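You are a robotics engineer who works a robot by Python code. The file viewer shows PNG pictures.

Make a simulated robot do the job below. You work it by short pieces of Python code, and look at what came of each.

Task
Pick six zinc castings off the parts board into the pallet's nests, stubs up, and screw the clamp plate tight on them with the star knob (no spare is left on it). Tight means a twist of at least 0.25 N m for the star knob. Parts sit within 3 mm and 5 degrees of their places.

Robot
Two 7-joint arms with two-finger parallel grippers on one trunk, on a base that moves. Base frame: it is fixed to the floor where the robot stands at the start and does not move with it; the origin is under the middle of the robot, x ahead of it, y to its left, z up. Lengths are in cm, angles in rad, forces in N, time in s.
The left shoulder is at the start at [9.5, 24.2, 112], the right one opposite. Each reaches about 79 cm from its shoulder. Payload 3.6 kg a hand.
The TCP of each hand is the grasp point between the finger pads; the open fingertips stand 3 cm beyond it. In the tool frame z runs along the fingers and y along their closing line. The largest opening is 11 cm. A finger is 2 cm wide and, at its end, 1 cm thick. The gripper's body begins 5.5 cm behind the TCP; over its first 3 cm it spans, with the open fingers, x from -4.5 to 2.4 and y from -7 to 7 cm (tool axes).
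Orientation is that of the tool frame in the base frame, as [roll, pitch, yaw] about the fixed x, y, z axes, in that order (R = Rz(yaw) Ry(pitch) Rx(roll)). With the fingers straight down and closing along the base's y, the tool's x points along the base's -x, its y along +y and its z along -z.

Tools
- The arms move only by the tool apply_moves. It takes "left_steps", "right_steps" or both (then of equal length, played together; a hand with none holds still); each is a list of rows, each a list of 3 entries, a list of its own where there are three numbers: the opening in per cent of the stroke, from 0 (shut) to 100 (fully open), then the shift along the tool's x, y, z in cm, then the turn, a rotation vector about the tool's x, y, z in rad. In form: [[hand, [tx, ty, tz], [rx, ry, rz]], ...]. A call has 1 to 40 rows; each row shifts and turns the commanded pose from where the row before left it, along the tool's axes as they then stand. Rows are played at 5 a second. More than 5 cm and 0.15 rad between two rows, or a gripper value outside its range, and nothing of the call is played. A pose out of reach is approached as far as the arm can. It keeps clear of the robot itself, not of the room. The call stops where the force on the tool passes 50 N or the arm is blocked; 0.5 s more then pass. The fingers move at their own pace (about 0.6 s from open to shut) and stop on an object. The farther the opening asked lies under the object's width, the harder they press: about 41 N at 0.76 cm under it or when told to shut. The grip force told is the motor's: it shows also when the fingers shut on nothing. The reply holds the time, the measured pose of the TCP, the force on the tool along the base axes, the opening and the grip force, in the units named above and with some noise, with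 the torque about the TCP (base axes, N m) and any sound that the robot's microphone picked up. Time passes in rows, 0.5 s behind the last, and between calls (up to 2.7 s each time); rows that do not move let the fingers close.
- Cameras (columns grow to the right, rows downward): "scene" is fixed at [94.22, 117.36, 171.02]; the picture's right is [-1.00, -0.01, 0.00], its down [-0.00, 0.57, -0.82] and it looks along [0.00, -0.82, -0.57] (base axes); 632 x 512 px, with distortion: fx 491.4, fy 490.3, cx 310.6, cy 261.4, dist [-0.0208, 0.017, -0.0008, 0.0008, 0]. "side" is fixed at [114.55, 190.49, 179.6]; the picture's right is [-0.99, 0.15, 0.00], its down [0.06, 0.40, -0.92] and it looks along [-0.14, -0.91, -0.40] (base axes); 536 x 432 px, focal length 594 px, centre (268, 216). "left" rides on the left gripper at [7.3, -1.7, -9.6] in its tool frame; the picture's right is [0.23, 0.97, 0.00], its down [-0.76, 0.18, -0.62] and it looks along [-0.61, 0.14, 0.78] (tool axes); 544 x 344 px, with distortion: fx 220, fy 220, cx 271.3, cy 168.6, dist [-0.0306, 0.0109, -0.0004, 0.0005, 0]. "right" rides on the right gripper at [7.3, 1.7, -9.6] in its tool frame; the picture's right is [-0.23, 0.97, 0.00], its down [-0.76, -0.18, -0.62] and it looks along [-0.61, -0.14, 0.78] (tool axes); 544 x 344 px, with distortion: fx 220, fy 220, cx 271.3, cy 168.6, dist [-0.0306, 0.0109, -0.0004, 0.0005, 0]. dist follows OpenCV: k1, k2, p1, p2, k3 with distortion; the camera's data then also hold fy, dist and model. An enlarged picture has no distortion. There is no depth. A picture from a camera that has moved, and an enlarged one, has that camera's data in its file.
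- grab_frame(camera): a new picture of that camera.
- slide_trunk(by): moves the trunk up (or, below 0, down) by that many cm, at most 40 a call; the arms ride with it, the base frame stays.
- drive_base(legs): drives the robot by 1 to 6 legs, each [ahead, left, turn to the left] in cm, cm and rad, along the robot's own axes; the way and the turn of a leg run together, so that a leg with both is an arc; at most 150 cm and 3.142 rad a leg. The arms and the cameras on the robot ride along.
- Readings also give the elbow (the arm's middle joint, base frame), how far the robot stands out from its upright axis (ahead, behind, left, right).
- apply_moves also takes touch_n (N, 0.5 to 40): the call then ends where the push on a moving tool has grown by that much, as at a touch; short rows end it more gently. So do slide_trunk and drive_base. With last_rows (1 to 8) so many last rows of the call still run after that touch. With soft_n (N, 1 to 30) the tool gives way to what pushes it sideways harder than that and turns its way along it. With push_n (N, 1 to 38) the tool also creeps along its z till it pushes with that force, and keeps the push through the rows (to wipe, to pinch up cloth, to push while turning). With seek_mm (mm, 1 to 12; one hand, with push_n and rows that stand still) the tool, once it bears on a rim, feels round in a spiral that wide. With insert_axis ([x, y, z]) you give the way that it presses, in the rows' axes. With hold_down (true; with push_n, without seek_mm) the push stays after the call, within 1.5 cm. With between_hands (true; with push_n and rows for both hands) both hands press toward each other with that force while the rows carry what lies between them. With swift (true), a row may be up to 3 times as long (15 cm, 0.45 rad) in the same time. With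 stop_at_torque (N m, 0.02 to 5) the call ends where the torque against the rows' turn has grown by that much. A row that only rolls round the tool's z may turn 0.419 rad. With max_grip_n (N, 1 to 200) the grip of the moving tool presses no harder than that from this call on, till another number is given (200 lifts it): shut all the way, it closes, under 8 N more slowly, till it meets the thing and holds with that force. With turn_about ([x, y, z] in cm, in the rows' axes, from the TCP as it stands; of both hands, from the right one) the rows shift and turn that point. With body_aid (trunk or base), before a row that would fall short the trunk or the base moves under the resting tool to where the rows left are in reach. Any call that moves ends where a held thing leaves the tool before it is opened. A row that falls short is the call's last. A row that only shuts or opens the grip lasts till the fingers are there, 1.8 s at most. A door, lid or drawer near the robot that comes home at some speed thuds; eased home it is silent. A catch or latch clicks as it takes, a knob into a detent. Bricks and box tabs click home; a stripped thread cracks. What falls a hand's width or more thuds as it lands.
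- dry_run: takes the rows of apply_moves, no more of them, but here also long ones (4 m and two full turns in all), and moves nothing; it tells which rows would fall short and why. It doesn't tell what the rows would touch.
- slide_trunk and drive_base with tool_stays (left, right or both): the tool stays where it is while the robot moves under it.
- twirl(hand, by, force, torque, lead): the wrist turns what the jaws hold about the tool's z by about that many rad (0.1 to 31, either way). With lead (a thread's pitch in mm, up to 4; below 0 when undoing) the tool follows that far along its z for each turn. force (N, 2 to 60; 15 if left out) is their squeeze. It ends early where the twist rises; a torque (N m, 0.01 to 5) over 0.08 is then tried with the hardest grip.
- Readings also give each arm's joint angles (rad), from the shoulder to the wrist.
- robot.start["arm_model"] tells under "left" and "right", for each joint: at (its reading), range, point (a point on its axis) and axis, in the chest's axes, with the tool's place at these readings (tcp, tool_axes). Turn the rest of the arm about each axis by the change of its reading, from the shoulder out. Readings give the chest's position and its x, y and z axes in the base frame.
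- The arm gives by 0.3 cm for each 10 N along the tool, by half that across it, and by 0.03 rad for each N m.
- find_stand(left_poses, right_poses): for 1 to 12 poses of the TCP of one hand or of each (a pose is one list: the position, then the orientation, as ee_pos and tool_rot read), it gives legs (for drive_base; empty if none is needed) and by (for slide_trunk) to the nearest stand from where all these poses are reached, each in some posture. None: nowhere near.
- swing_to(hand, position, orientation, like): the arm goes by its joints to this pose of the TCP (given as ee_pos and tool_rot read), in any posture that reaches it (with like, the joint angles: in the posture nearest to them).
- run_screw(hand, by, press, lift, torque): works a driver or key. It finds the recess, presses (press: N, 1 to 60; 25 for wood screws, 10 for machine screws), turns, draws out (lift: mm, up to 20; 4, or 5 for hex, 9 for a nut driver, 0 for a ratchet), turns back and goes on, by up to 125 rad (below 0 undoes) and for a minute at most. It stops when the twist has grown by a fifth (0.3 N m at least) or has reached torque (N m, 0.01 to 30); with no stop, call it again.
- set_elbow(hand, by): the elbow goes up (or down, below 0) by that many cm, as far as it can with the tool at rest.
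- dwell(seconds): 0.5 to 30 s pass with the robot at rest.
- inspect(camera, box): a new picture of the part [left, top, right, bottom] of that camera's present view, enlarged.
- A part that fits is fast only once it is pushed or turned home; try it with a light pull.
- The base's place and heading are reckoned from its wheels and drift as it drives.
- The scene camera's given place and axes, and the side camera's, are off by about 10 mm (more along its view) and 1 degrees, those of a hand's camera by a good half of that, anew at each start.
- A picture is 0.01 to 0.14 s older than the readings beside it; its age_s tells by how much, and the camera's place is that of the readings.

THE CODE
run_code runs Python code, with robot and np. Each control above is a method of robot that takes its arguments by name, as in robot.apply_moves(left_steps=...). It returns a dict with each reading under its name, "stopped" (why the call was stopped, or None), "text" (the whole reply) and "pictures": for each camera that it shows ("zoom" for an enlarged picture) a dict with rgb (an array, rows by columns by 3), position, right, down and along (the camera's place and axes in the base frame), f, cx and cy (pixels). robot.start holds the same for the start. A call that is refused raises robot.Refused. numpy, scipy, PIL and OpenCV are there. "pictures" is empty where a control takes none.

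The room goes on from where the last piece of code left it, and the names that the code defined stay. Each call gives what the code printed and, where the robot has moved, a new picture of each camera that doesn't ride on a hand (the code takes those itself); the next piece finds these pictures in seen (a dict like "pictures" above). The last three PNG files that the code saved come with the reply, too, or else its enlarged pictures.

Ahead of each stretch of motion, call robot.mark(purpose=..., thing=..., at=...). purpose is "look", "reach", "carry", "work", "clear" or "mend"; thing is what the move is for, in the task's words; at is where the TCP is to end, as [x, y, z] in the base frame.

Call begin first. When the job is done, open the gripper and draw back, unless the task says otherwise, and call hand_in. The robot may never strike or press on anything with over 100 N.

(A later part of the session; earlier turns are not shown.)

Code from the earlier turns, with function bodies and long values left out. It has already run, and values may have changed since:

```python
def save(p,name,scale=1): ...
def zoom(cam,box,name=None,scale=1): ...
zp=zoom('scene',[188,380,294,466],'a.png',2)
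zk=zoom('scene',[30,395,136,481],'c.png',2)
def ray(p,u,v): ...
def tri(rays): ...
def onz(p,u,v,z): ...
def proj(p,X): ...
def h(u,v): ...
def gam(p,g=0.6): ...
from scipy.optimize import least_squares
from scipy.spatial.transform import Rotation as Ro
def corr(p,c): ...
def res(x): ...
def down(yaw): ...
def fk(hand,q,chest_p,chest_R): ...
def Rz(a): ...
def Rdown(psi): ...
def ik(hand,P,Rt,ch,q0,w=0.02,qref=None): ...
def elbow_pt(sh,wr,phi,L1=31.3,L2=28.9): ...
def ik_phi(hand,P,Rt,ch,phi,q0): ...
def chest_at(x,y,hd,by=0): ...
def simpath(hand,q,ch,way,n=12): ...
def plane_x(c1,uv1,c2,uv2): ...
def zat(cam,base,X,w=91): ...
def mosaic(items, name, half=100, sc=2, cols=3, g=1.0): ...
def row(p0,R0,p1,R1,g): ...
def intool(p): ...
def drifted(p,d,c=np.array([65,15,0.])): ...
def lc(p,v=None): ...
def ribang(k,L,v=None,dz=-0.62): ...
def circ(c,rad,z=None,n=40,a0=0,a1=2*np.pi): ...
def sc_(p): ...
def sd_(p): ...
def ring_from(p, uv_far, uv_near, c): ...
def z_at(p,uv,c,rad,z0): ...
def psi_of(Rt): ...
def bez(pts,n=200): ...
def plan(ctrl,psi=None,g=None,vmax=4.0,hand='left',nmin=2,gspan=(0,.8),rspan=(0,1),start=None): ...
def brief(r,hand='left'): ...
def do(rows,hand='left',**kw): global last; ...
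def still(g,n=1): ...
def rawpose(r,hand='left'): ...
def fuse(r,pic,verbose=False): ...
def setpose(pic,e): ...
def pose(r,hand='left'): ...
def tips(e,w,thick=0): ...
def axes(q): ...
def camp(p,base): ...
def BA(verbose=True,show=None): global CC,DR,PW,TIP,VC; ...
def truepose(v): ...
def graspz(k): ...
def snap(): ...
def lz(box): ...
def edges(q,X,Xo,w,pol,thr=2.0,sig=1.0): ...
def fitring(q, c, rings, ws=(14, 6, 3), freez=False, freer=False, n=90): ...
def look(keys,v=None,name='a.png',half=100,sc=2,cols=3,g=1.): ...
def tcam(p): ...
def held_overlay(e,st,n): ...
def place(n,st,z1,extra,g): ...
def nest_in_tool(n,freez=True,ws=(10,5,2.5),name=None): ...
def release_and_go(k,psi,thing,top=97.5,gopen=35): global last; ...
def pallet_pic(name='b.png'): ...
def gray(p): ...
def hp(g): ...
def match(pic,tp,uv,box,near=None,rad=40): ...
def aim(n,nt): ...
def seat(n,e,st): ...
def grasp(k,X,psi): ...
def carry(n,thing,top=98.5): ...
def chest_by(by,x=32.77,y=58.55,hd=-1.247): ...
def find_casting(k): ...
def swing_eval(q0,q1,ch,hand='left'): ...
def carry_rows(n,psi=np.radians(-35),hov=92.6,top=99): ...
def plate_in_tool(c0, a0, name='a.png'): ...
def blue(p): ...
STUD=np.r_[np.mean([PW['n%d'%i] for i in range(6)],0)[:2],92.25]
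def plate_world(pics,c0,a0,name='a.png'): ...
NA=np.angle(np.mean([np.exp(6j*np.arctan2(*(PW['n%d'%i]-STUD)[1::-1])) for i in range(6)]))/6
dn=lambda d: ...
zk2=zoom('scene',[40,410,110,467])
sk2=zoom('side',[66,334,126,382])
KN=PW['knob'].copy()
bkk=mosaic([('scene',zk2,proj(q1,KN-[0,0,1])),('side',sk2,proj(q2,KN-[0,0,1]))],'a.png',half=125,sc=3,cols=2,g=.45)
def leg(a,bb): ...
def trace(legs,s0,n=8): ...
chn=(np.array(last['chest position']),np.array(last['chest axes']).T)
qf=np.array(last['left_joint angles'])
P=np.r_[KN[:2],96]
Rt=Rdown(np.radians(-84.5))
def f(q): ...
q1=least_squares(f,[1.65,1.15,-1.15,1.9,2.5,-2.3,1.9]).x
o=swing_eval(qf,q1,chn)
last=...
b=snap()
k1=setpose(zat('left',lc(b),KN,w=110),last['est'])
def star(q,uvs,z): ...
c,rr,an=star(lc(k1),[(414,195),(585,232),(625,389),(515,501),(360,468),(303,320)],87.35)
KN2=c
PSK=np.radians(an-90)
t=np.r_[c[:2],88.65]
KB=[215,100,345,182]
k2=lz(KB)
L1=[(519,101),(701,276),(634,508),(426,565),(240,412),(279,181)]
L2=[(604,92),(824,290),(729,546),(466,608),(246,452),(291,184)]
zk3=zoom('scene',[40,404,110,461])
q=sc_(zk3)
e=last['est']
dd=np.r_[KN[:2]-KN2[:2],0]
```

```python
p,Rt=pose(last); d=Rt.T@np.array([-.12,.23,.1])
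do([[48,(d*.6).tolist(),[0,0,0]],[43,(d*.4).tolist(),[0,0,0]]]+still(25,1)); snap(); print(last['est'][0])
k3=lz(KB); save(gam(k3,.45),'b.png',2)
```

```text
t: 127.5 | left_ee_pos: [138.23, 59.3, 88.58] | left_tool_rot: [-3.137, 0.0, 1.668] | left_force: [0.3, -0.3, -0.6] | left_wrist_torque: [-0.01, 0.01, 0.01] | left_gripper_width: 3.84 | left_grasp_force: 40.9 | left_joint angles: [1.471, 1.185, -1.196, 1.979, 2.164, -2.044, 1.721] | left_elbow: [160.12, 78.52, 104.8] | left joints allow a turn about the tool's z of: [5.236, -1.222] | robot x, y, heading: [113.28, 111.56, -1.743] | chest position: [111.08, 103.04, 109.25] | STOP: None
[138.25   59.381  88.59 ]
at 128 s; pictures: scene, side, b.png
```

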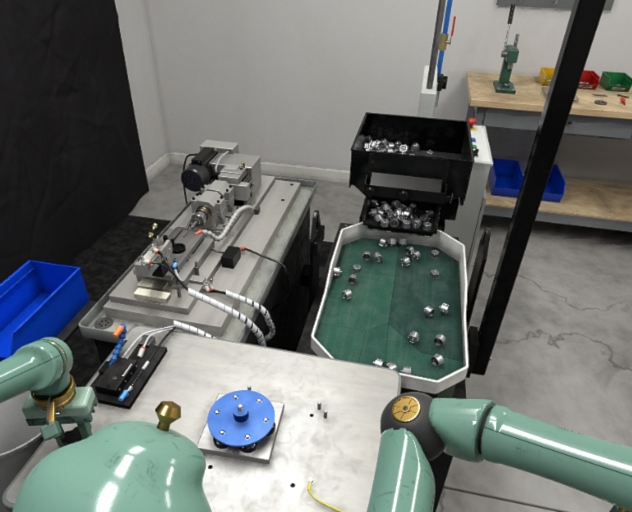

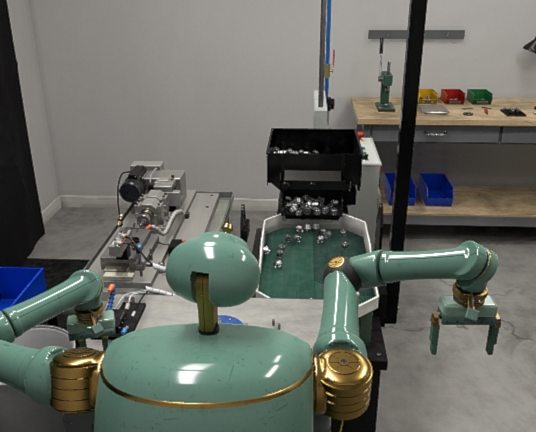

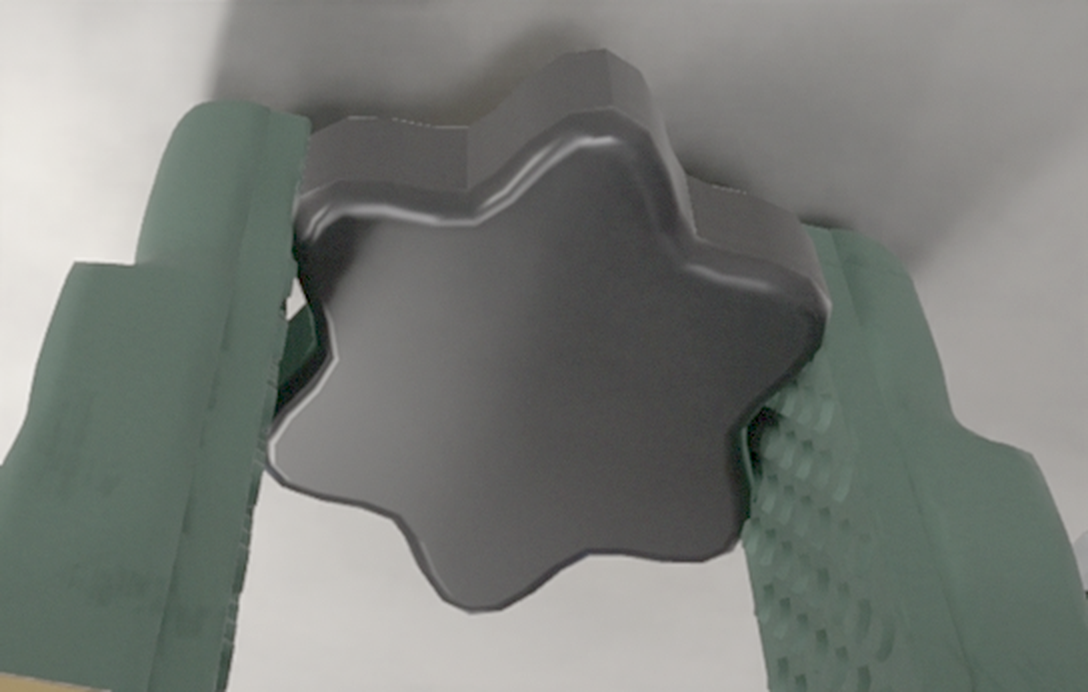

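```python
L3=[(611,108),(831,301),(734,552),(474,614),(262,462),(303,197)]
for z in(1.0,1.1,1.2,1.3): print(z,star(tcam(k3),[L3[0],L3[3]],z)[:2],star(tcam(k3),L3,z)[0])
chn=(np.array(last['chest position']),np.array(last['chest axes']).T); qf=np.array(last['left_joint angles'])
t=np.r_[STUD[:2]+[-.8,-.25],96.8]; p,_=pose(last)
for ps in(-84,-65,-50): print(ps,ik('left',t,Rdown(np.radians(ps)),chn,qf,w=.3))
rows=plan([p+[0,0,5],np.r_[p[:2]*.8+t[:2]*.2,97],np.r_[p[:2]*.2+t[:2]*.8,98.5],np.r_[t[:2],98.5],t],psi=np.radians(-55),vmax=4,rspan=(.15,.9))
d=robot.dry_run(left_steps=rows)['text']; assert 'every row' in d,d
robot.mark(purpose='carry',thing='star knob onto the stud',at=[*t[:2].tolist(),95.7])
do(rows); b=snap(); print(last['est'][0],t); save(gam(b,.6),'a.png',2)
k4=lz(KB); save(gam(k4,.45),'b.png',2); z7=zoom('scene',[190,362,296,448]); save(gam(z7,.55),'c.png',2)
```

```text
1.0 (array([ 0.166, -0.016,  1.   ]), array([2.275, 2.275])) [ 0.171 -0.018  1.   ]
1.1 (array([0.105, 0.002, 1.1  ]), array([2.294, 2.294])) [ 0.11 -0.    1.1 ]
1.2 (array([0.044, 0.02 , 1.2  ]), array([2.313, 2.313])) [0.049 0.018 1.2  ]
1.3 (array([-0.017,  0.038,  1.3  ]), array([2.333, 2.333])) [-0.013  0.036  1.3  ]
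-84 (array([ 1.869,  0.209, -1.419,  1.337,  2.336, -2.158,  2.16 ]), np.float64(0.00821706322613772), np.float64(0.5259991362119201))
-65 (array([ 1.904,  0.213, -1.472,  1.337,  2.346, -2.101,  2.457]), np.float64(0.008281990396119421), np.float64(0.5158984915539118))
-50 (array([ 1.931,  0.215, -1.514,  1.337,  2.356, -2.057,  2.692]), np.float64(0.008468879212284734), np.float64(0.3100937380679474))
t: 130.5 | left_ee_pos: [106.15, 55.55, 96.75] | left_tool_rot: [3.14, 0.001, 2.181] | left_force: [-0.4, 0.5, -0.3] | left_wrist_torque: [-0.01, 0.0, -0.02] | left_gripper_width: 3.84 | left_grasp_force: 40.9 | left_joint angles: [1.901, 0.206, -1.466, 1.325, 2.347, -2.114, 2.634] | left_elbow: [133.05, 65.42, 111.65] | left joints allow a turn about the tool's z of: [6.109, -0.873] | robot x, y, heading: [113.28, 111.56, -1.743] | chest position: [111.07, 103.03, 109.26] | STOP: None
[106.191  55.464  96.776] [106.236  55.57   96.8  ]
at 131 s; pictures: scene, side, a.png, b.png, c.png
```

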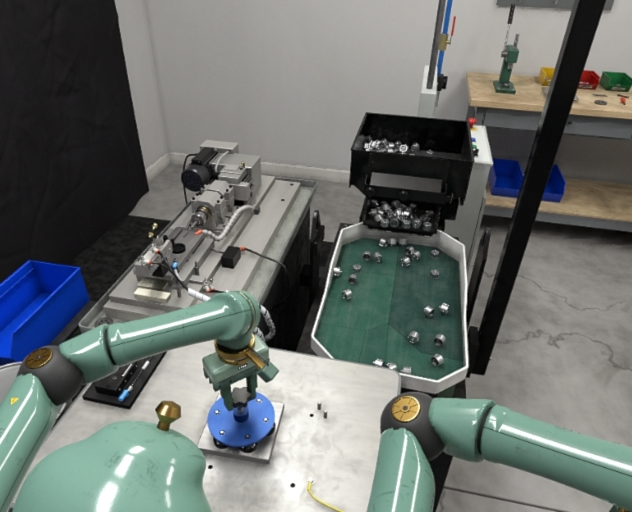

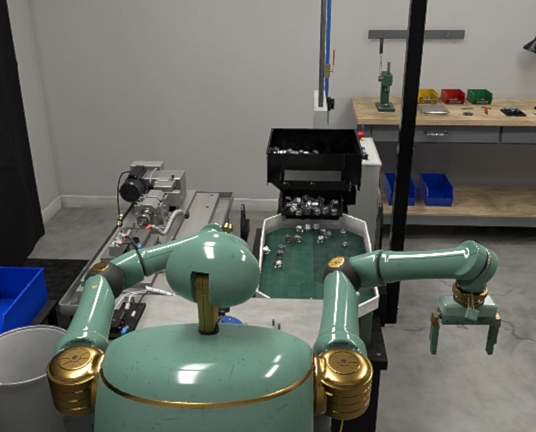

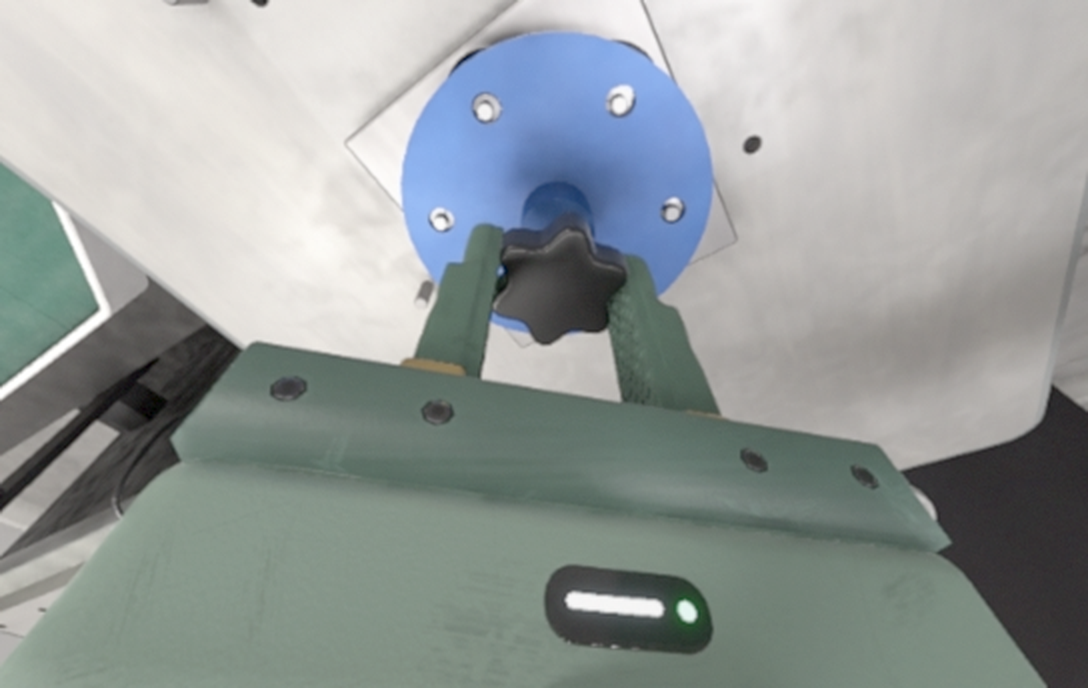

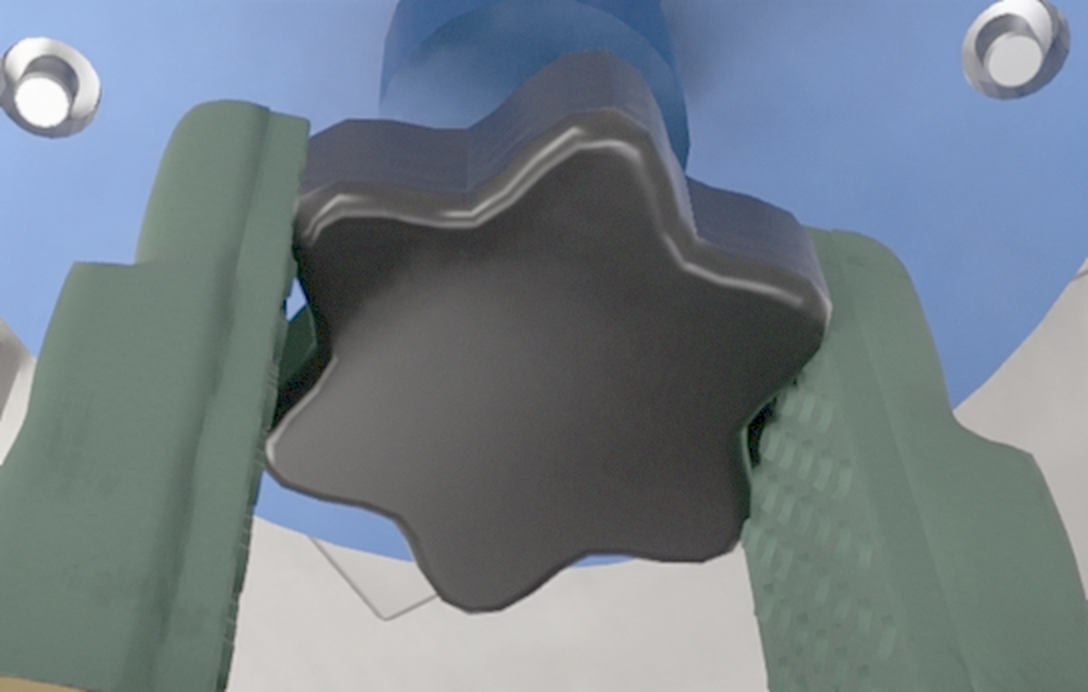

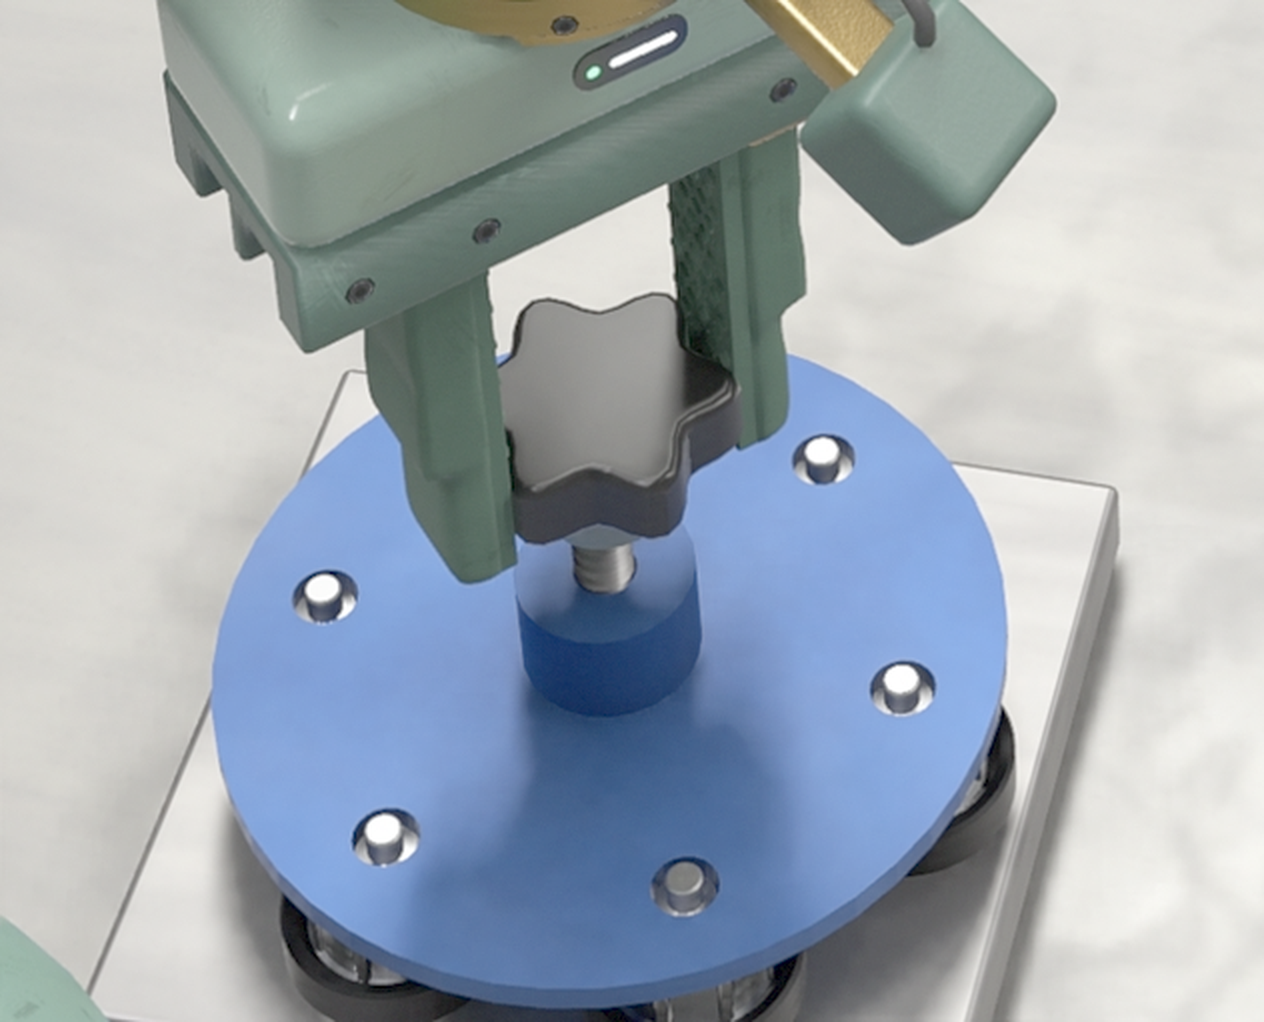

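```python
def plate_scene(q,c0,a0):
    qb=blue(q); obs=[]
    for i in range(6):
        m=np.array([5.018*np.cos(i*np.pi/3),5.018*np.sin(i*np.pi/3),0])
        try: X=fitring(qb,c0+Rz(a0)@m,[(.55,0,1,0)],ws=(5,2))
        except Exception: continue
        if len(fitring.P)>70: obs.append((m,X))
    s=least_squares(lambda x:np.concatenate([(Rz(x[2])@m)[:2]+x[:2]-X[:2] for m,X in obs]),np.r_[c0[:2],a0])
    print('plate by scene',s.x[:2],np.degrees(s.x[2]),len(obs),np.abs(s.fun).max()); return np.r_[s.x[:2],c0[2]],s.x[2]
PC,PA=plate_scene(sc_(z7),np.r_[STUD[:2],89.26],NA)
def hand_by_plate(d0=np.array([.8,.25,0])):
    e=last['est']; e0=(e[0]+d0,e[1]); b=lc(setpose(robot.grab_frame(camera='left')['pictures']['left'],e0)); obs=[]
    for i in range(6):
        X0=PC+Rz(PA+i*np.pi/3)@[5.018,0,0]
        if (e[1].T@(X0-e0[0]))[0]<-2: continue
        q=lc(setpose(zat('left',b,X0),e0))
        try: X=fitring(blue(q),X0,[(.55,0,1,0)],ws=(26,10,3,2))
        except Exception: continue
        if len(fitring.P)>70: obs.append((X0,q,proj(q,X)))
    def f(x):
        ee=(e0[0]+x[:3],Ro.from_rotvec(x[3:]).as_matrix()@e0[1])
        return np.concatenate([proj(lc(setpose(dict(q),ee)),X0)-uv for X0,q,uv in obs]+[x[3:5]/.003*.5])
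    s=least_squares(f,np.zeros(6)); print('hand by plate',e0[0]+s.x[:3],np.degrees(s.x[3:]),len(obs),'res',np.abs(s.fun).max(),'frame shift',d0+s.x[:3])
    return e0[0]+s.x[:3],Ro.from_rotvec(s.x[3:]).as_matrix()@e0[1]
eo=hand_by_plate()
z8=zoom('scene',[218,376,264,413]); save(gam(z8,.5),'a.png',2)
```

```text
plate by scene [107.005  55.911] -9.786611877867216 5 0.016946950346607537
hand by plate [106.875  55.875  96.692] [-0.046  0.021 -0.253] 4 res 0.1392780818740107 frame shift [ 0.684  0.412 -0.084]
at 131 s; pictures: a.png
```

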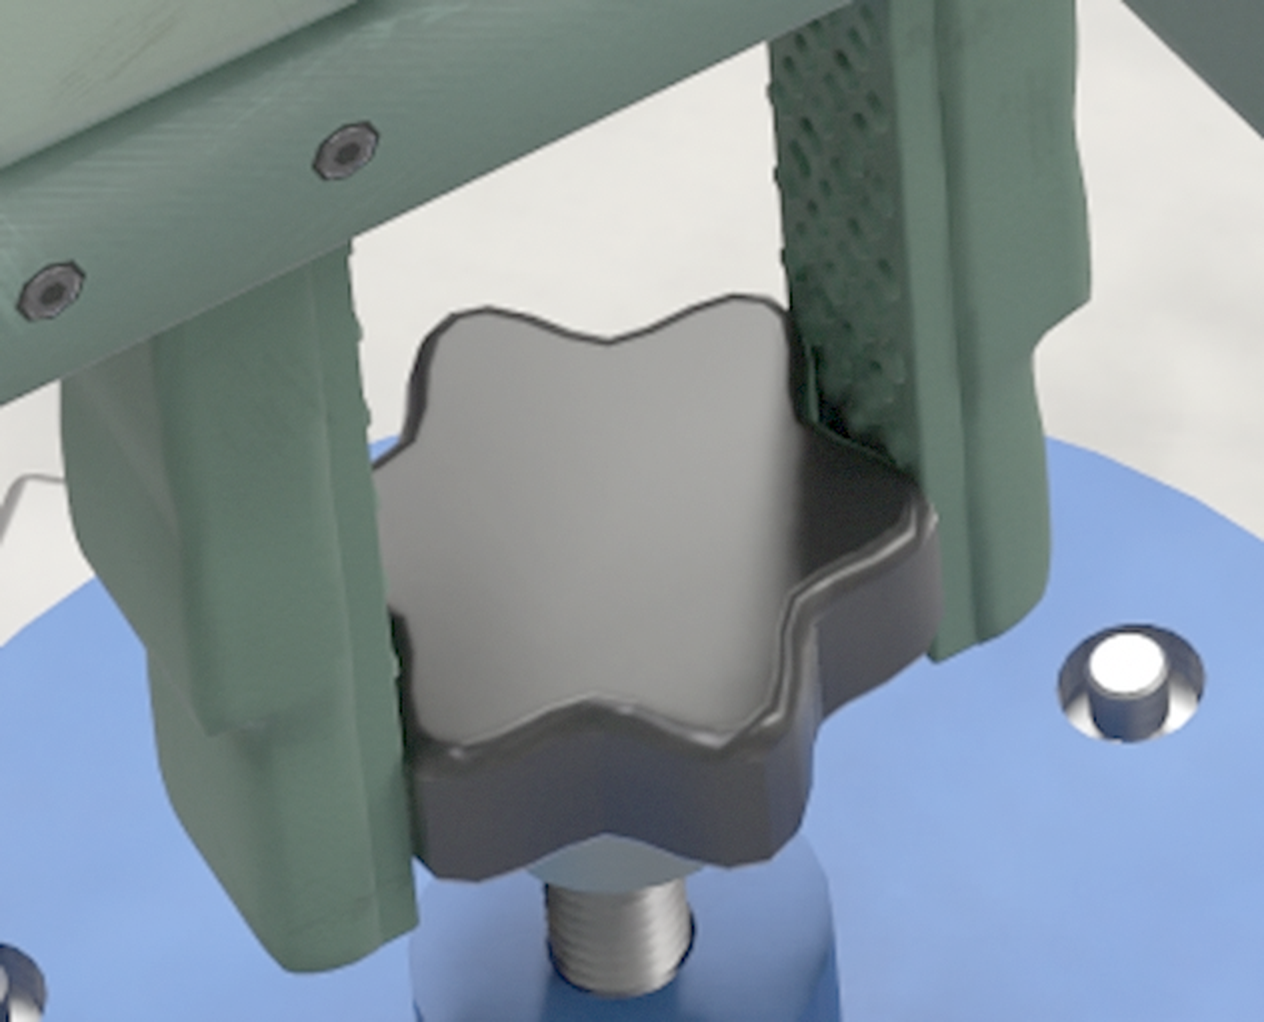

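```python
VS=[(609,346),(800,424),(788,596),(597,695),(407,614),(416,444)]; VH=[(474,227),(680,267),(728,432),(587,548),(400,514),(339,358)]
qs_=sc_(z8); qh=lc(setpose(dict(k4),eo))
for z in(95.4,95.6,95.8): print(z,star(qs_,VS,z),'\n    ',star(qh,VH,z))
a=star(qs_,VS,95.6)[0]; b_=star(qh,VH,95.6)[0]
X,er=tri([ray(qs_,*proj(qs_,a)),ray(qh,*proj(qh,b_))]); print(X,er,eo[1].T@(X-eo[0]))
print('tips',proj(qs_,tips(eo,3.84+.19))*2+.5)
# bottom edge of the brass boss, and the stud where it leaves the hub
print('boss R in old views',ring_from(sd_(sk2),bkk(1263,490)[2],bkk(1120,579)[2],KN),ring_from(sc_(zk2),bkk(540,550)[2],bkk(400,631)[2],KN))
print('stud at hub',onz(qs_,*h(549,935),91.17),onz(qs_,*h(689,925),91.17),onz(qs_,*h(615,993),91.17))
```

```text
95.4 (array([106.87 ,  55.737,  95.4  ]), array([1.535, 1.535, 1.502, 1.526, 1.509, 1.519]), np.float64(-25.29567765710693)) 
     (array([106.981,  55.817,  95.4  ]), array([1.535, 1.544, 1.564, 1.553, 1.56 , 1.541]), np.float64(-24.987192564654855))
95.6 (array([106.837,  55.904,  95.6  ]), array([1.531, 1.531, 1.498, 1.522, 1.505, 1.515]), np.float64(-25.295677657106967)) 
     (array([106.88 ,  55.899,  95.6  ]), array([1.509, 1.519, 1.538, 1.528, 1.534, 1.515]), np.float64(-24.987192564654826))
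95.8 (array([106.804,  56.071,  95.8  ]), array([1.527, 1.527, 1.494, 1.518, 1.501, 1.511]), np.float64(-25.295677657107007)) 
     (array([106.779,  55.98 ,  95.8  ]), array([1.483, 1.493, 1.512, 1.502, 1.508, 1.49 ]), np.float64(-24.987192564654837))
[106.84   55.931  95.65 ] [0.015472590186127611, 0.015472590186155103] [0.067 0.001 1.042]
tips [[935.255 663.929]
 [420.675 924.076]
 [801.631 481.003]
 [291.481 733.775]]
boss R in old views [ 1.102 84.753] [ 73.198 169.613]
stud at hub [107.501  55.924  91.17 ] [106.518  55.822  91.17 ] [106.974  56.418  91.17 ]
at 131 s; pictures: none, as the robot has not moved
```

```python
STUD2=np.array([107.02,55.85,92.25]); KT=np.array([0.065,0,1.05])
Rt=eo[1]; R1=Rdown(psi_of(Rt)); t=np.r_[(STUD2-R1@KT)[:2],eo[0][2]-.55]
rows=plan([np.r_[t[:2],t[2]+.25],t],psi=R1,vmax=.3,nmin=3,start=eo)+[[25,[0,0,.12],[0,0,0]]]*9
do(rows,touch_n=3); snap(); eo=hand_by_plate(np.array([.68,.41,-.08])); print('knob top',eo[0]+eo[1]@KT,Ro.from_matrix(eo[1]).as_euler('xyz'))
k5=lz(KB); save(gam(k5,.45),'b.png',1); z9=zoom('scene',[218,376,264,413]); save(gam(z9,.5),'a.png',2)
```

```text
t: 133.1 | left_ee_pos: [106.35, 55.47, 95.43] | left_tool_rot: [3.14, -0.001, 2.181] | left_force: [-1.5, -0.4, 0.0] | left_wrist_torque: [0.04, 0.03, 0.0] | left_gripper_width: 3.84 | left_grasp_force: 41.3 | left_joint angles: [1.873, 0.216, -1.468, 1.34, 2.313, -2.091, 2.621] | left_elbow: [133.54, 65.51, 110.67] | left joints allow a turn about the tool's z of: [6.109, -1.047] | robot x, y, heading: [113.28, 111.56, -1.743] | chest position: [111.05, 103.03, 109.27] | stopped in row 10 (left hand): the force on the tool changed by as much as was asked; the commanded pose now lies on the row's line, as far along as the tool got | STOP: stopped in row 10 (left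 hand): the force on the tool changed by as much as was asked; the commanded pose now lies on the row's line, as far along as the tool got
hand by plate [107.069  55.796  95.405] [-0.079  0.042 -0.306] 4 res 0.22853738447527963 frame shift [ 0.752  0.353 -0.026]
knob top [107.033  55.85   94.355] [3.141 0.    2.176]
at 133 s; pictures: scene, side, b.png, a.png
```

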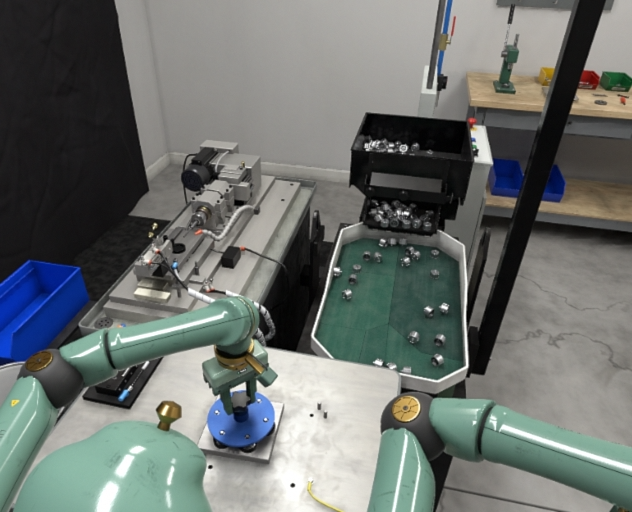

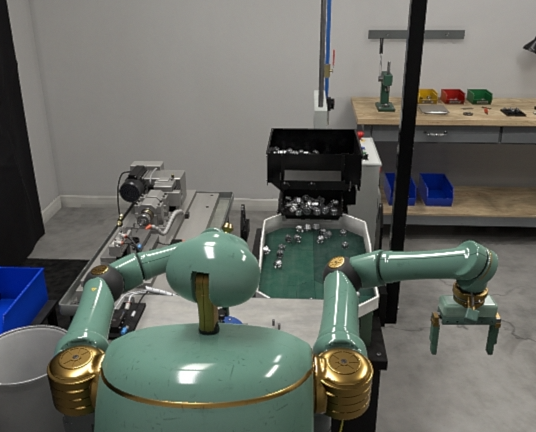

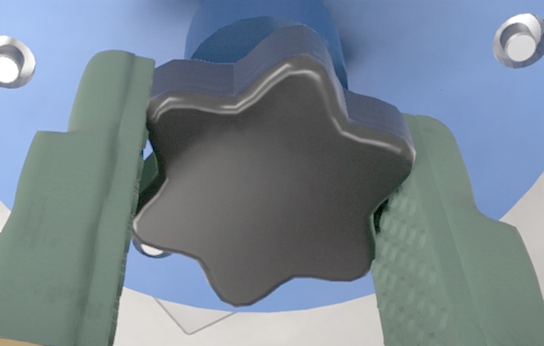

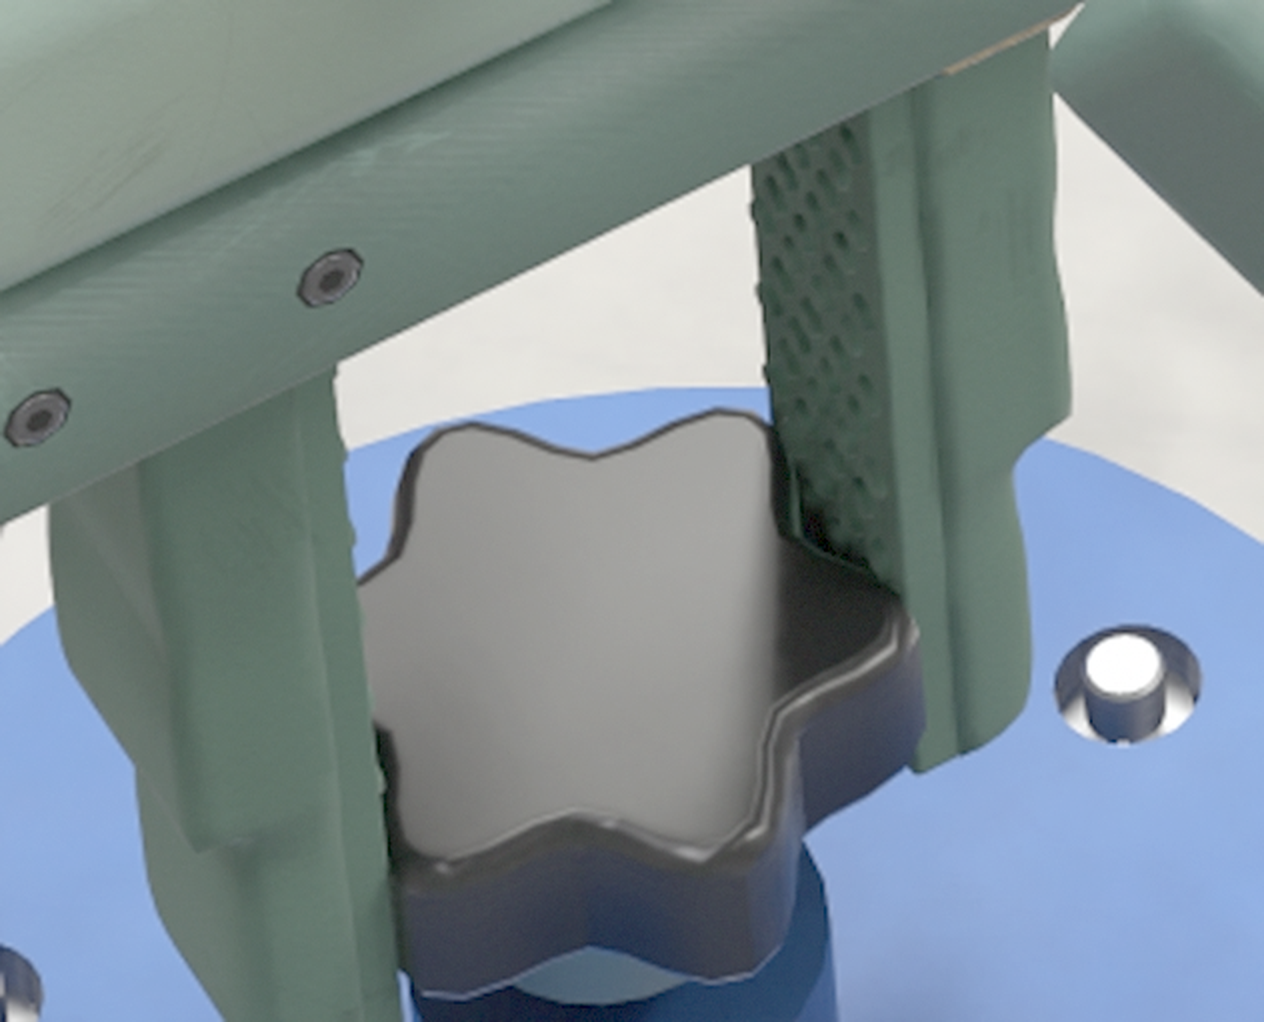

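```python
def pallet_shift():
    p=zoom('scene',[188,380,294,466]); out=[]
    for uv in [(1138,275),(106,799),(957,942)]:
        m,s=match(p,zp,h(*uv),(-14,-14,14,14),rad=30); out.append((onz(sc_(p),*m,86.67)-onz(sc_(p),*h(*uv),86.67))[:2].round(3).tolist()+[round(float(s),2)])
    print('pallet corners moved',out); return p
pallet_shift()
def roll(total,g,vmax=.41):
    n=int(np.ceil(abs(total)/vmax+1)); w=np.ones(n); w[0]=w[-1]=.5; w*=total/w.sum()
    return [[g,[0,0,0],[0,0,float(a)]] for a in w]
rows=roll(np.radians(300),25,.32)
print(robot.dry_run(left_steps=rows)['text'])
robot.mark(purpose='work',thing='star knob: screw it down on the clamp plate',at=[*last['est'][0][:2].tolist(),94.7])
try: do(rows,push_n=5,stop_at_torque=0.15,turn_about=[0.06,0,0])
except robot.Refused as ex:
    print('refused:',ex); do(rows,push_n=5,stop_at_torque=0.15)
b=snap(); eo=hand_by_plate(np.array([.72,.38,-.05])); print('knob top',eo[0]+eo[1]@KT,Ro.from_matrix(eo[1]).as_euler('xyz'))
save(gam(pallet_shift(),.6),'a.png',1.5); save(gam(lz(KB),.45),'b.png',1)
```

```text
pallet corners moved [[0.028, 0.004, 0.98], [-0.057, -0.393, 0.65], [0.016, 0.014, 0.93]]
every row is in reach
t: 137.1 | left_ee_pos: [106.49, 55.4, 95.36] | left_tool_rot: [3.138, -0.001, -3.051] | left_force: [0.1, 1.7, 3.1] | left_wrist_torque: [0.08, 0.06, 0.05] | left_gripper_width: 3.84 | left_grasp_force: 40.8 | left_joint angles: [1.534, 0.089, -0.93, 1.342, 2.424, -2.88, -2.094] | left_elbow: [129.99, 66.64, 101.62] | left joints allow a turn about the tool's z of: [0.873, -6.283] | robot x, y, heading: [113.28, 111.56, -1.743] | chest position: [111.06, 103.08, 109.27] | STOP: None
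hand by plate [107.087  55.841  95.278] [-0.151 -0.069  0.372] 4 res 0.4382992498027364 frame shift [ 0.651  0.383 -0.083]
knob top [107.022  55.836  94.228] [ 3.14  -0.001 -3.044]
pallet corners moved [[0.028, 0.005, 0.98], [-0.05, -0.406, 0.61], [0.017, 0.01, 0.96]]
at 137 s; pictures: scene, side, a.png, b.png
```

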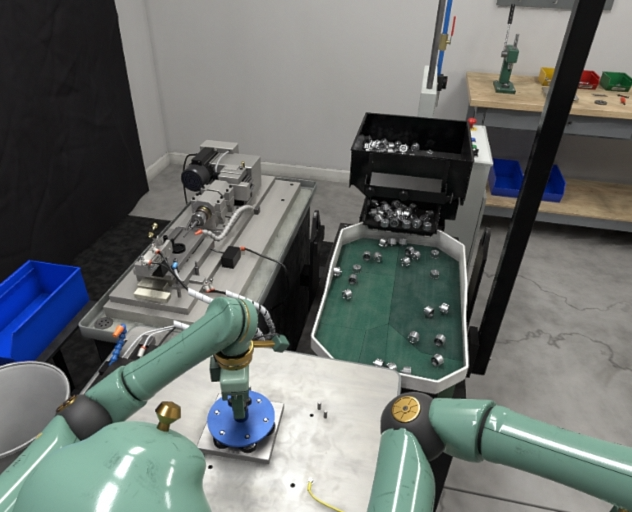

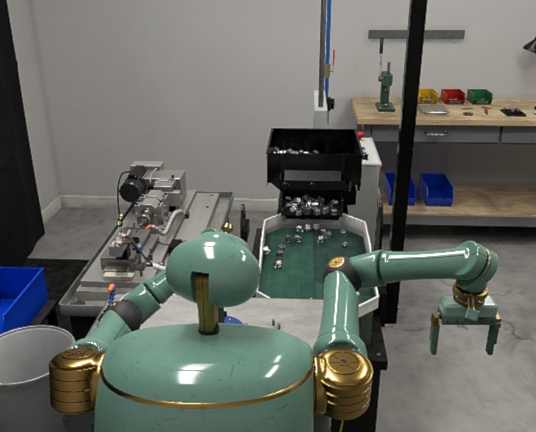

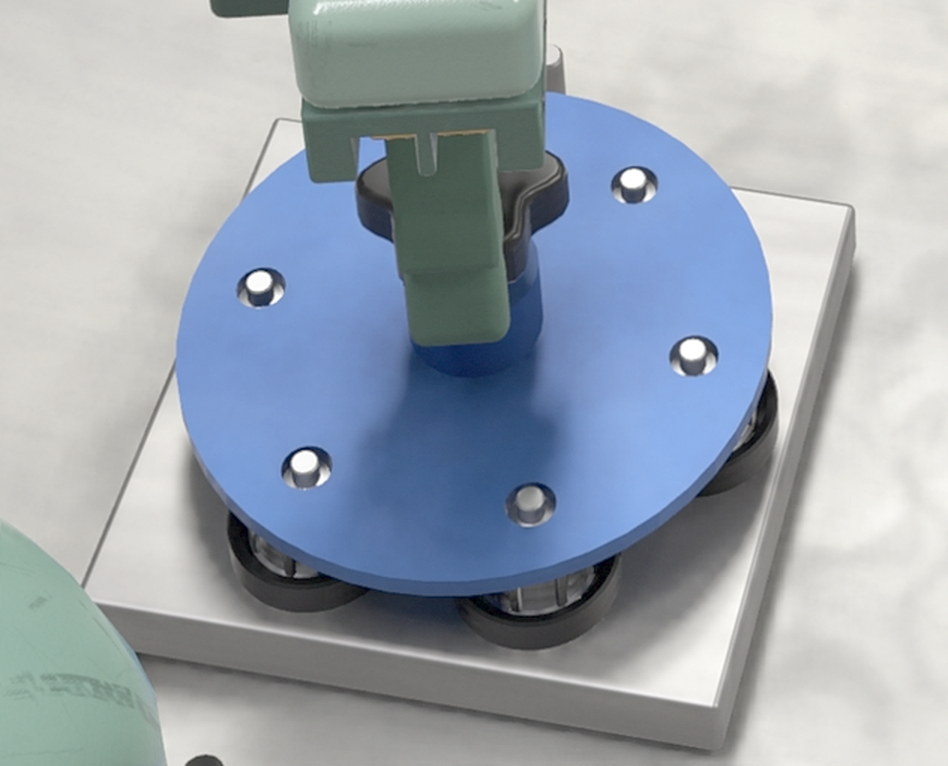

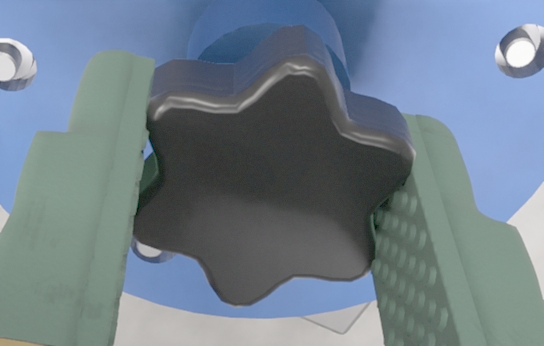

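```python
def knob_top():
    global eo
    snap(); eo=hand_by_plate(np.array([.68,.38,-.05])); k=lz(KB)
    uv,s=match(k,k4,h(474,614),(-50,-40,50,8),rad=45); ref=onz(tcam(k4),*h(474,614),1.18)
    o,d=ray(lc(setpose(dict(k),eo)),*uv); ax=np.r_[STUD2[:2],0]; u=eo[1][:,0]
    X=o+d*((-(0.065-ref[0])-(o-ax)@np.r_[u[:2],0])/(d@np.r_[u[:2],0]))
    print('  knob top z %.3f (match %.2f) hand-stud'%(X[2]+.13,s),(eo[0]-STUD2)[:2],'psi',np.degrees(psi_of(eo[1])).round(1)); return X[2]+.13
knob_top()
def regrip(deg,shift=(0,0,0)):
    rows=still(50)+roll(-np.radians(deg),50); 
    if np.any(shift): rows.insert(1,[50,[float(x) for x in shift],[0,0,-.1]]); rows[2][2][2]+=.1
    do(rows+still(25)); return abs(last['left_gripper_width']-3.84)<.1 and last['stopped'] is None
for i in range(2):
    sh=eo[1].T@np.r_[(STUD2-eo[0])[:2],0] if i==0 else (0,0,0)
    if not regrip(300,sh): print('regrip odd'); break
    do(roll(np.radians(300),25,.4),push_n=5,stop_at_torque=0.15); stp=last['stopped']; z=knob_top()
    if stp: break
save(gam(pallet_shift(),.6),'a.png',1.5); save(gam(lz(KB),.45),'b.png',1)
```

```text
hand by plate [107.085  55.841  95.28 ] [-0.145 -0.08   0.375] 4 res 0.4223322589030811 frame shift [ 0.649  0.382 -0.082]
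  knob top z 94.220 (match 0.80) hand-stud [ 0.065 -0.009] psi 5.6
t: 141.9 | left_ee_pos: [106.25, 55.36, 95.13] | left_tool_rot: [-3.139, -0.002, 2.189] | left_force: [-0.2, -1.1, 0.5] | left_wrist_torque: [-0.07, 0.02, 0.04] | left_gripper_width: 3.84 | left_grasp_force: 41.5 | left_joint angles: [2.257, 0.143, -2.072, 1.349, 2.56, -1.522, 2.248] | left_elbow: [132.1, 67.98, 120.59] | left joints allow a turn about the tool's z of: [6.109, -1.047] | robot x, y, heading: [113.28, 111.56, -1.743] | chest position: [111.05, 103.02, 109.25] | STOP: None
t: 145.4 | left_ee_pos: [106.42, 55.52, 95.04] | left_tool_rot: [-3.137, 0.0, -3.053] | left_force: [-1.5, -0.9, 4.6] | left_wrist_torque: [0.12, 0.0, 0.03] | left_gripper_width: 3.84 | left_grasp_force: 41.0 | left_joint angles: [1.567, 0.119, -1.002, 1.353, 2.323, -2.698, -2.236] | left_elbow: [131.06, 66.15, 102.21] | left joints allow a turn about the tool's z of: [0.873, -6.283] | robot x, y, heading: [113.28, 111.56, -1.743] | chest position: [111.05, 103.07, 109.27] | STOP: None
hand by plate [107.052  55.852  94.98 ] [-0.101 -0.049  0.163] 4 res 0.2949385936937417 frame shift [ 0.66   0.37  -0.063]
  knob top z 94.099 (match 0.80) hand-stud [0.032 0.002] psi 5.2
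t: 149.9 | left_ee_pos: [106.4, 55.48, 94.82] | left_tool_rot: [-3.138, 0.006, 2.191] | left_force: [-2.0, -1.6, 0.2] | left_wrist_torque: [-0.01, 0.02, 0.04] | left_gripper_width: 3.84 | left_grasp_force: 40.5 | left_joint angles: [2.244, 0.15, -2.053, 1.358, 2.534, -1.532, 2.271] | left_elbow: [132.32, 67.73, 120.16] | left joints allow a turn about the tool's z of: [6.109, -1.047] | robot x, y, heading: [113.28, 111.56, -1.743] | chest position: [111.06, 103.04, 109.17] | STOP: None
t: 153.4 | left_ee_pos: [106.33, 55.47, 94.67] | left_tool_rot: [-3.139, 0.005, -3.054] | left_force: [-1.5, -0.4, 4.6] | left_wrist_torque: [0.16, -0.19, 0.0] | left_gripper_width: 3.84 | left_grasp_force: 41.3 | left_joint angles: [1.564, 0.117, -1.0, 1.353, 2.323, -2.707, -2.231] | left_elbow: [131.1, 66.14, 102.23] | left joints allow a turn about the tool's z of: [0.873, -6.283] | robot x, y, heading: [113.28, 111.56, -1.743] | chest position: [111.03, 103.08, 109.07] | STOP: None
hand by plate [107.032  55.85   94.682] [-0.094 -0.048  0.185] 4 res 0.272475576666598 frame shift [ 0.718  0.34  -0.003]
  knob top z 93.980 (match 0.81) hand-stud [ 0.012 -0.   ] psi 5.2
pallet corners moved [[0.029, 0.023, 0.94], [-0.048, -0.439, 0.66], [0.033, 0.024, 0.97]]
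at 153 s; pictures: scene, side, a.png, b.png
```

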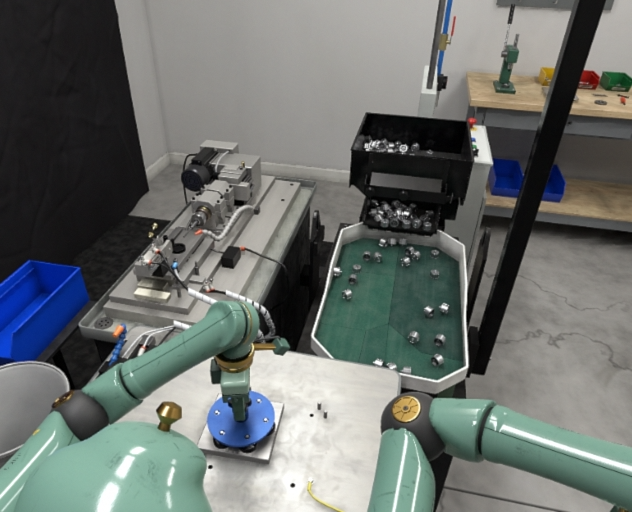

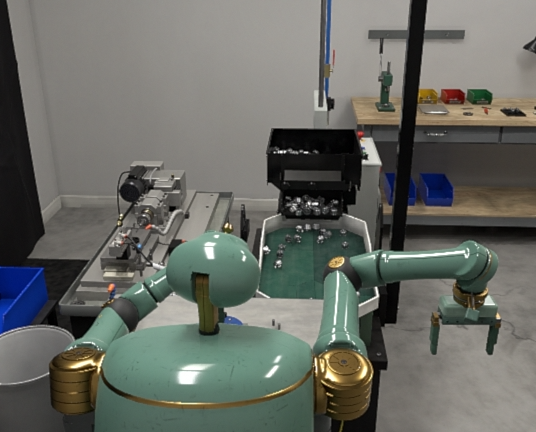

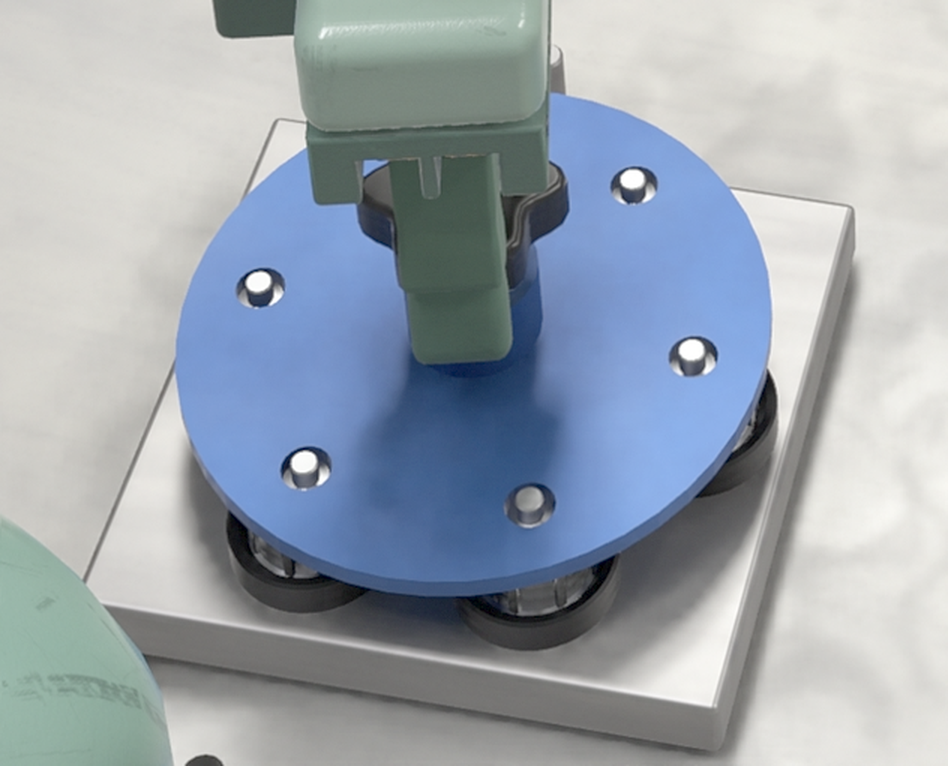

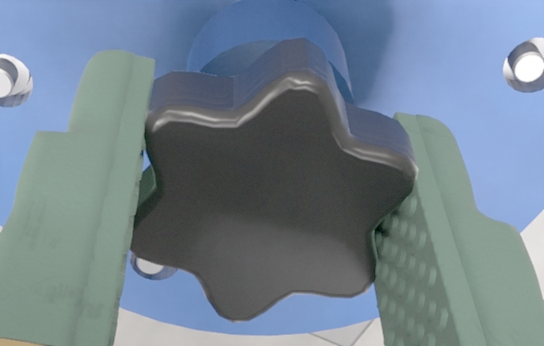

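```python
q=sd_(sk2); a=onz(q,*bkk(1024,515)[2],85.2); b_=onz(q,*bkk(1263,490)[2],85.2); ax=KN-q['position']; n=np.array([ax[1],-ax[0],0]); n/=np.linalg.norm(n); RB=abs((a-b_)@n)/2; print('boss R',RB)
for R_ in(RB-.03,RB,RB+.03):
    print(R_,95.65-z_at(sc_(z8),h(615,893),np.array([106.84,55.93]),R_,93.1),94.355-z_at(sc_(z9),h(600,1003),np.array([107.03,55.85]),R_,91.8))
print('top in z9',star(sc_(z9),[(593,461),(782,537),(771,711),(581,810),(392,728),(402,558)],94.355)[0])
print('hub top',z_at(sc_(z7),h(605,643),PC,1.5,91.2))
save(gam(zoom('scene',[228,402,258,426]),.4),'a.png',1.5)
```

```text
boss R 1.0959096967218351
1.065909696721835 2.6642238642298395 2.661234276419364
1.0959096967218351 2.626783739649497 2.6231823261850025
1.1259096967218352 2.5893654634333956 2.5851554141391517
top in z9 [107.032  55.867  94.355]
hub top 91.15929632571856
at 153 s; pictures: a.png
```

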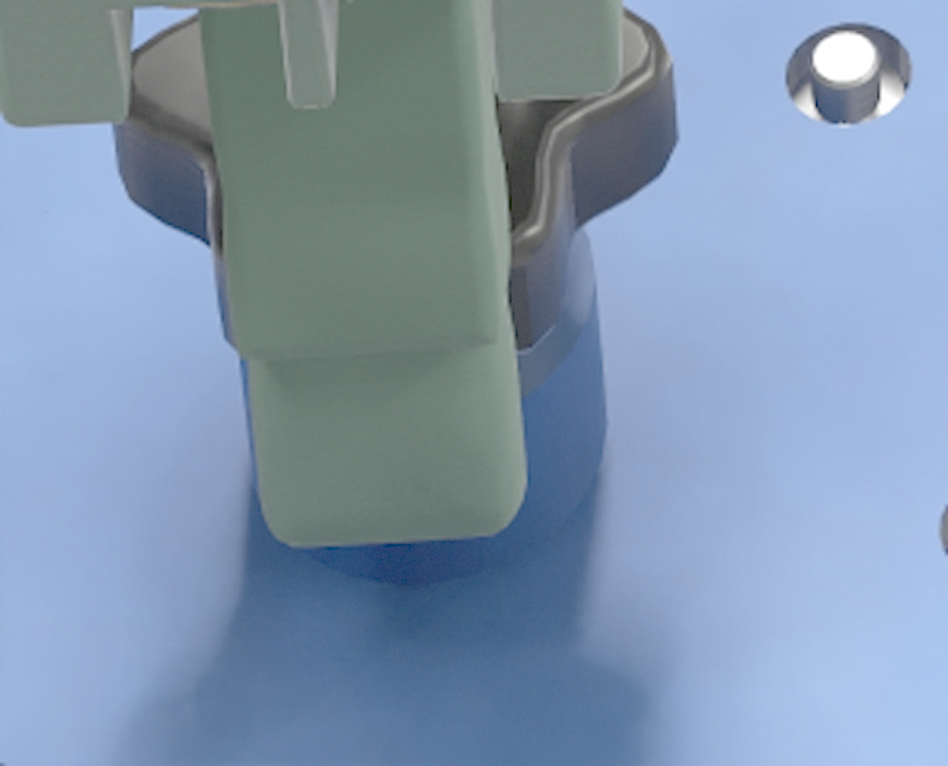

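```python
if regrip(300,(0,0,-.2)):
    do(roll(np.radians(300),25,.36),push_n=6,stop_at_torque=0.15); stp=last['stopped']; z=knob_top()
    if not stp:
        print(regrip(300,(0,0,-.2))); z=knob_top()
pallet_shift(); z10=zoom('scene',[218,388,264,425]); save(gam(z10,.5),'a.png',2)
```

```text
t: 157.7 | left_ee_pos: [106.31, 55.47, 94.69] | left_tool_rot: [-3.141, 0.007, 2.188] | left_force: [-0.8, 0.6, 0.0] | left_wrist_torque: [-0.03, 0.0, 0.04] | left_gripper_width: 3.89 | left_grasp_force: 40.9 | left_joint angles: [2.238, 0.152, -2.039, 1.356, 2.527, -1.55, 2.281] | left_elbow: [131.91, 67.63, 119.94] | left joints allow a turn about the tool's z of: [6.109, -1.047] | robot x, y, heading: [113.28, 111.56, -1.743] | chest position: [111.1, 102.93, 109.03] | STOP: None
t: 161.3 | left_ee_pos: [106.36, 55.52, 94.6] | left_tool_rot: [-3.141, 0.004, -3.049] | left_force: [-2.0, -0.9, 4.3] | left_wrist_torque: [0.03, -0.26, 0.03] | left_gripper_width: 3.87 | left_grasp_force: 40.9 | left_joint angles: [1.564, 0.113, -0.997, 1.353, 2.33, -2.717, -2.217] | left_elbow: [131.12, 66.13, 102.12] | left joints allow a turn about the tool's z of: [0.873, -6.283] | robot x, y, heading: [113.28, 111.56, -1.743] | chest position: [111.09, 102.96, 109.04] | STOP: None
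hand by plate [107.014  55.847  94.571] [-0.123 -0.053  0.412] 4 res 0.3574055036070193 frame shift [ 0.721  0.382 -0.068]
  knob top z 93.856 (match 0.84) hand-stud [-0.006 -0.003] psi 5.6
t: 165.7 | left_ee_pos: [106.38, 55.41, 94.8] | left_tool_rot: [-3.137, 0.007, 2.191] | left_force: [-1.3, -0.8, 0.0] | left_wrist_torque: [-0.02, 0.04, 0.0] | left_gripper_width: 3.87 | left_grasp_force: 40.8 | left_joint angles: [2.253, 0.15, -2.054, 1.365, 2.536, -1.529, 2.272] | left_elbow: [132.18, 67.62, 120.14] | left joints allow a turn about the tool's z of: [6.109, -1.047] | robot x, y, heading: [113.28, 111.56, -1.743] | chest position: [110.94, 103.03, 108.85] | STOP: None
True
hand by plate [107.048  55.852  94.656] [-0.066  0.055 -0.245] 4 res 0.19301228238421647 frame shift [ 0.693  0.416 -0.077]
  knob top z 93.867 (match 0.87) hand-stud [0.028 0.002] psi -54.7
pallet corners moved [[0.038, 0.038, 0.98], [-0.037, -0.457, 0.66], [0.044, 0.037, 0.93]]
at 166 s; pictures: scene, side, a.png
```

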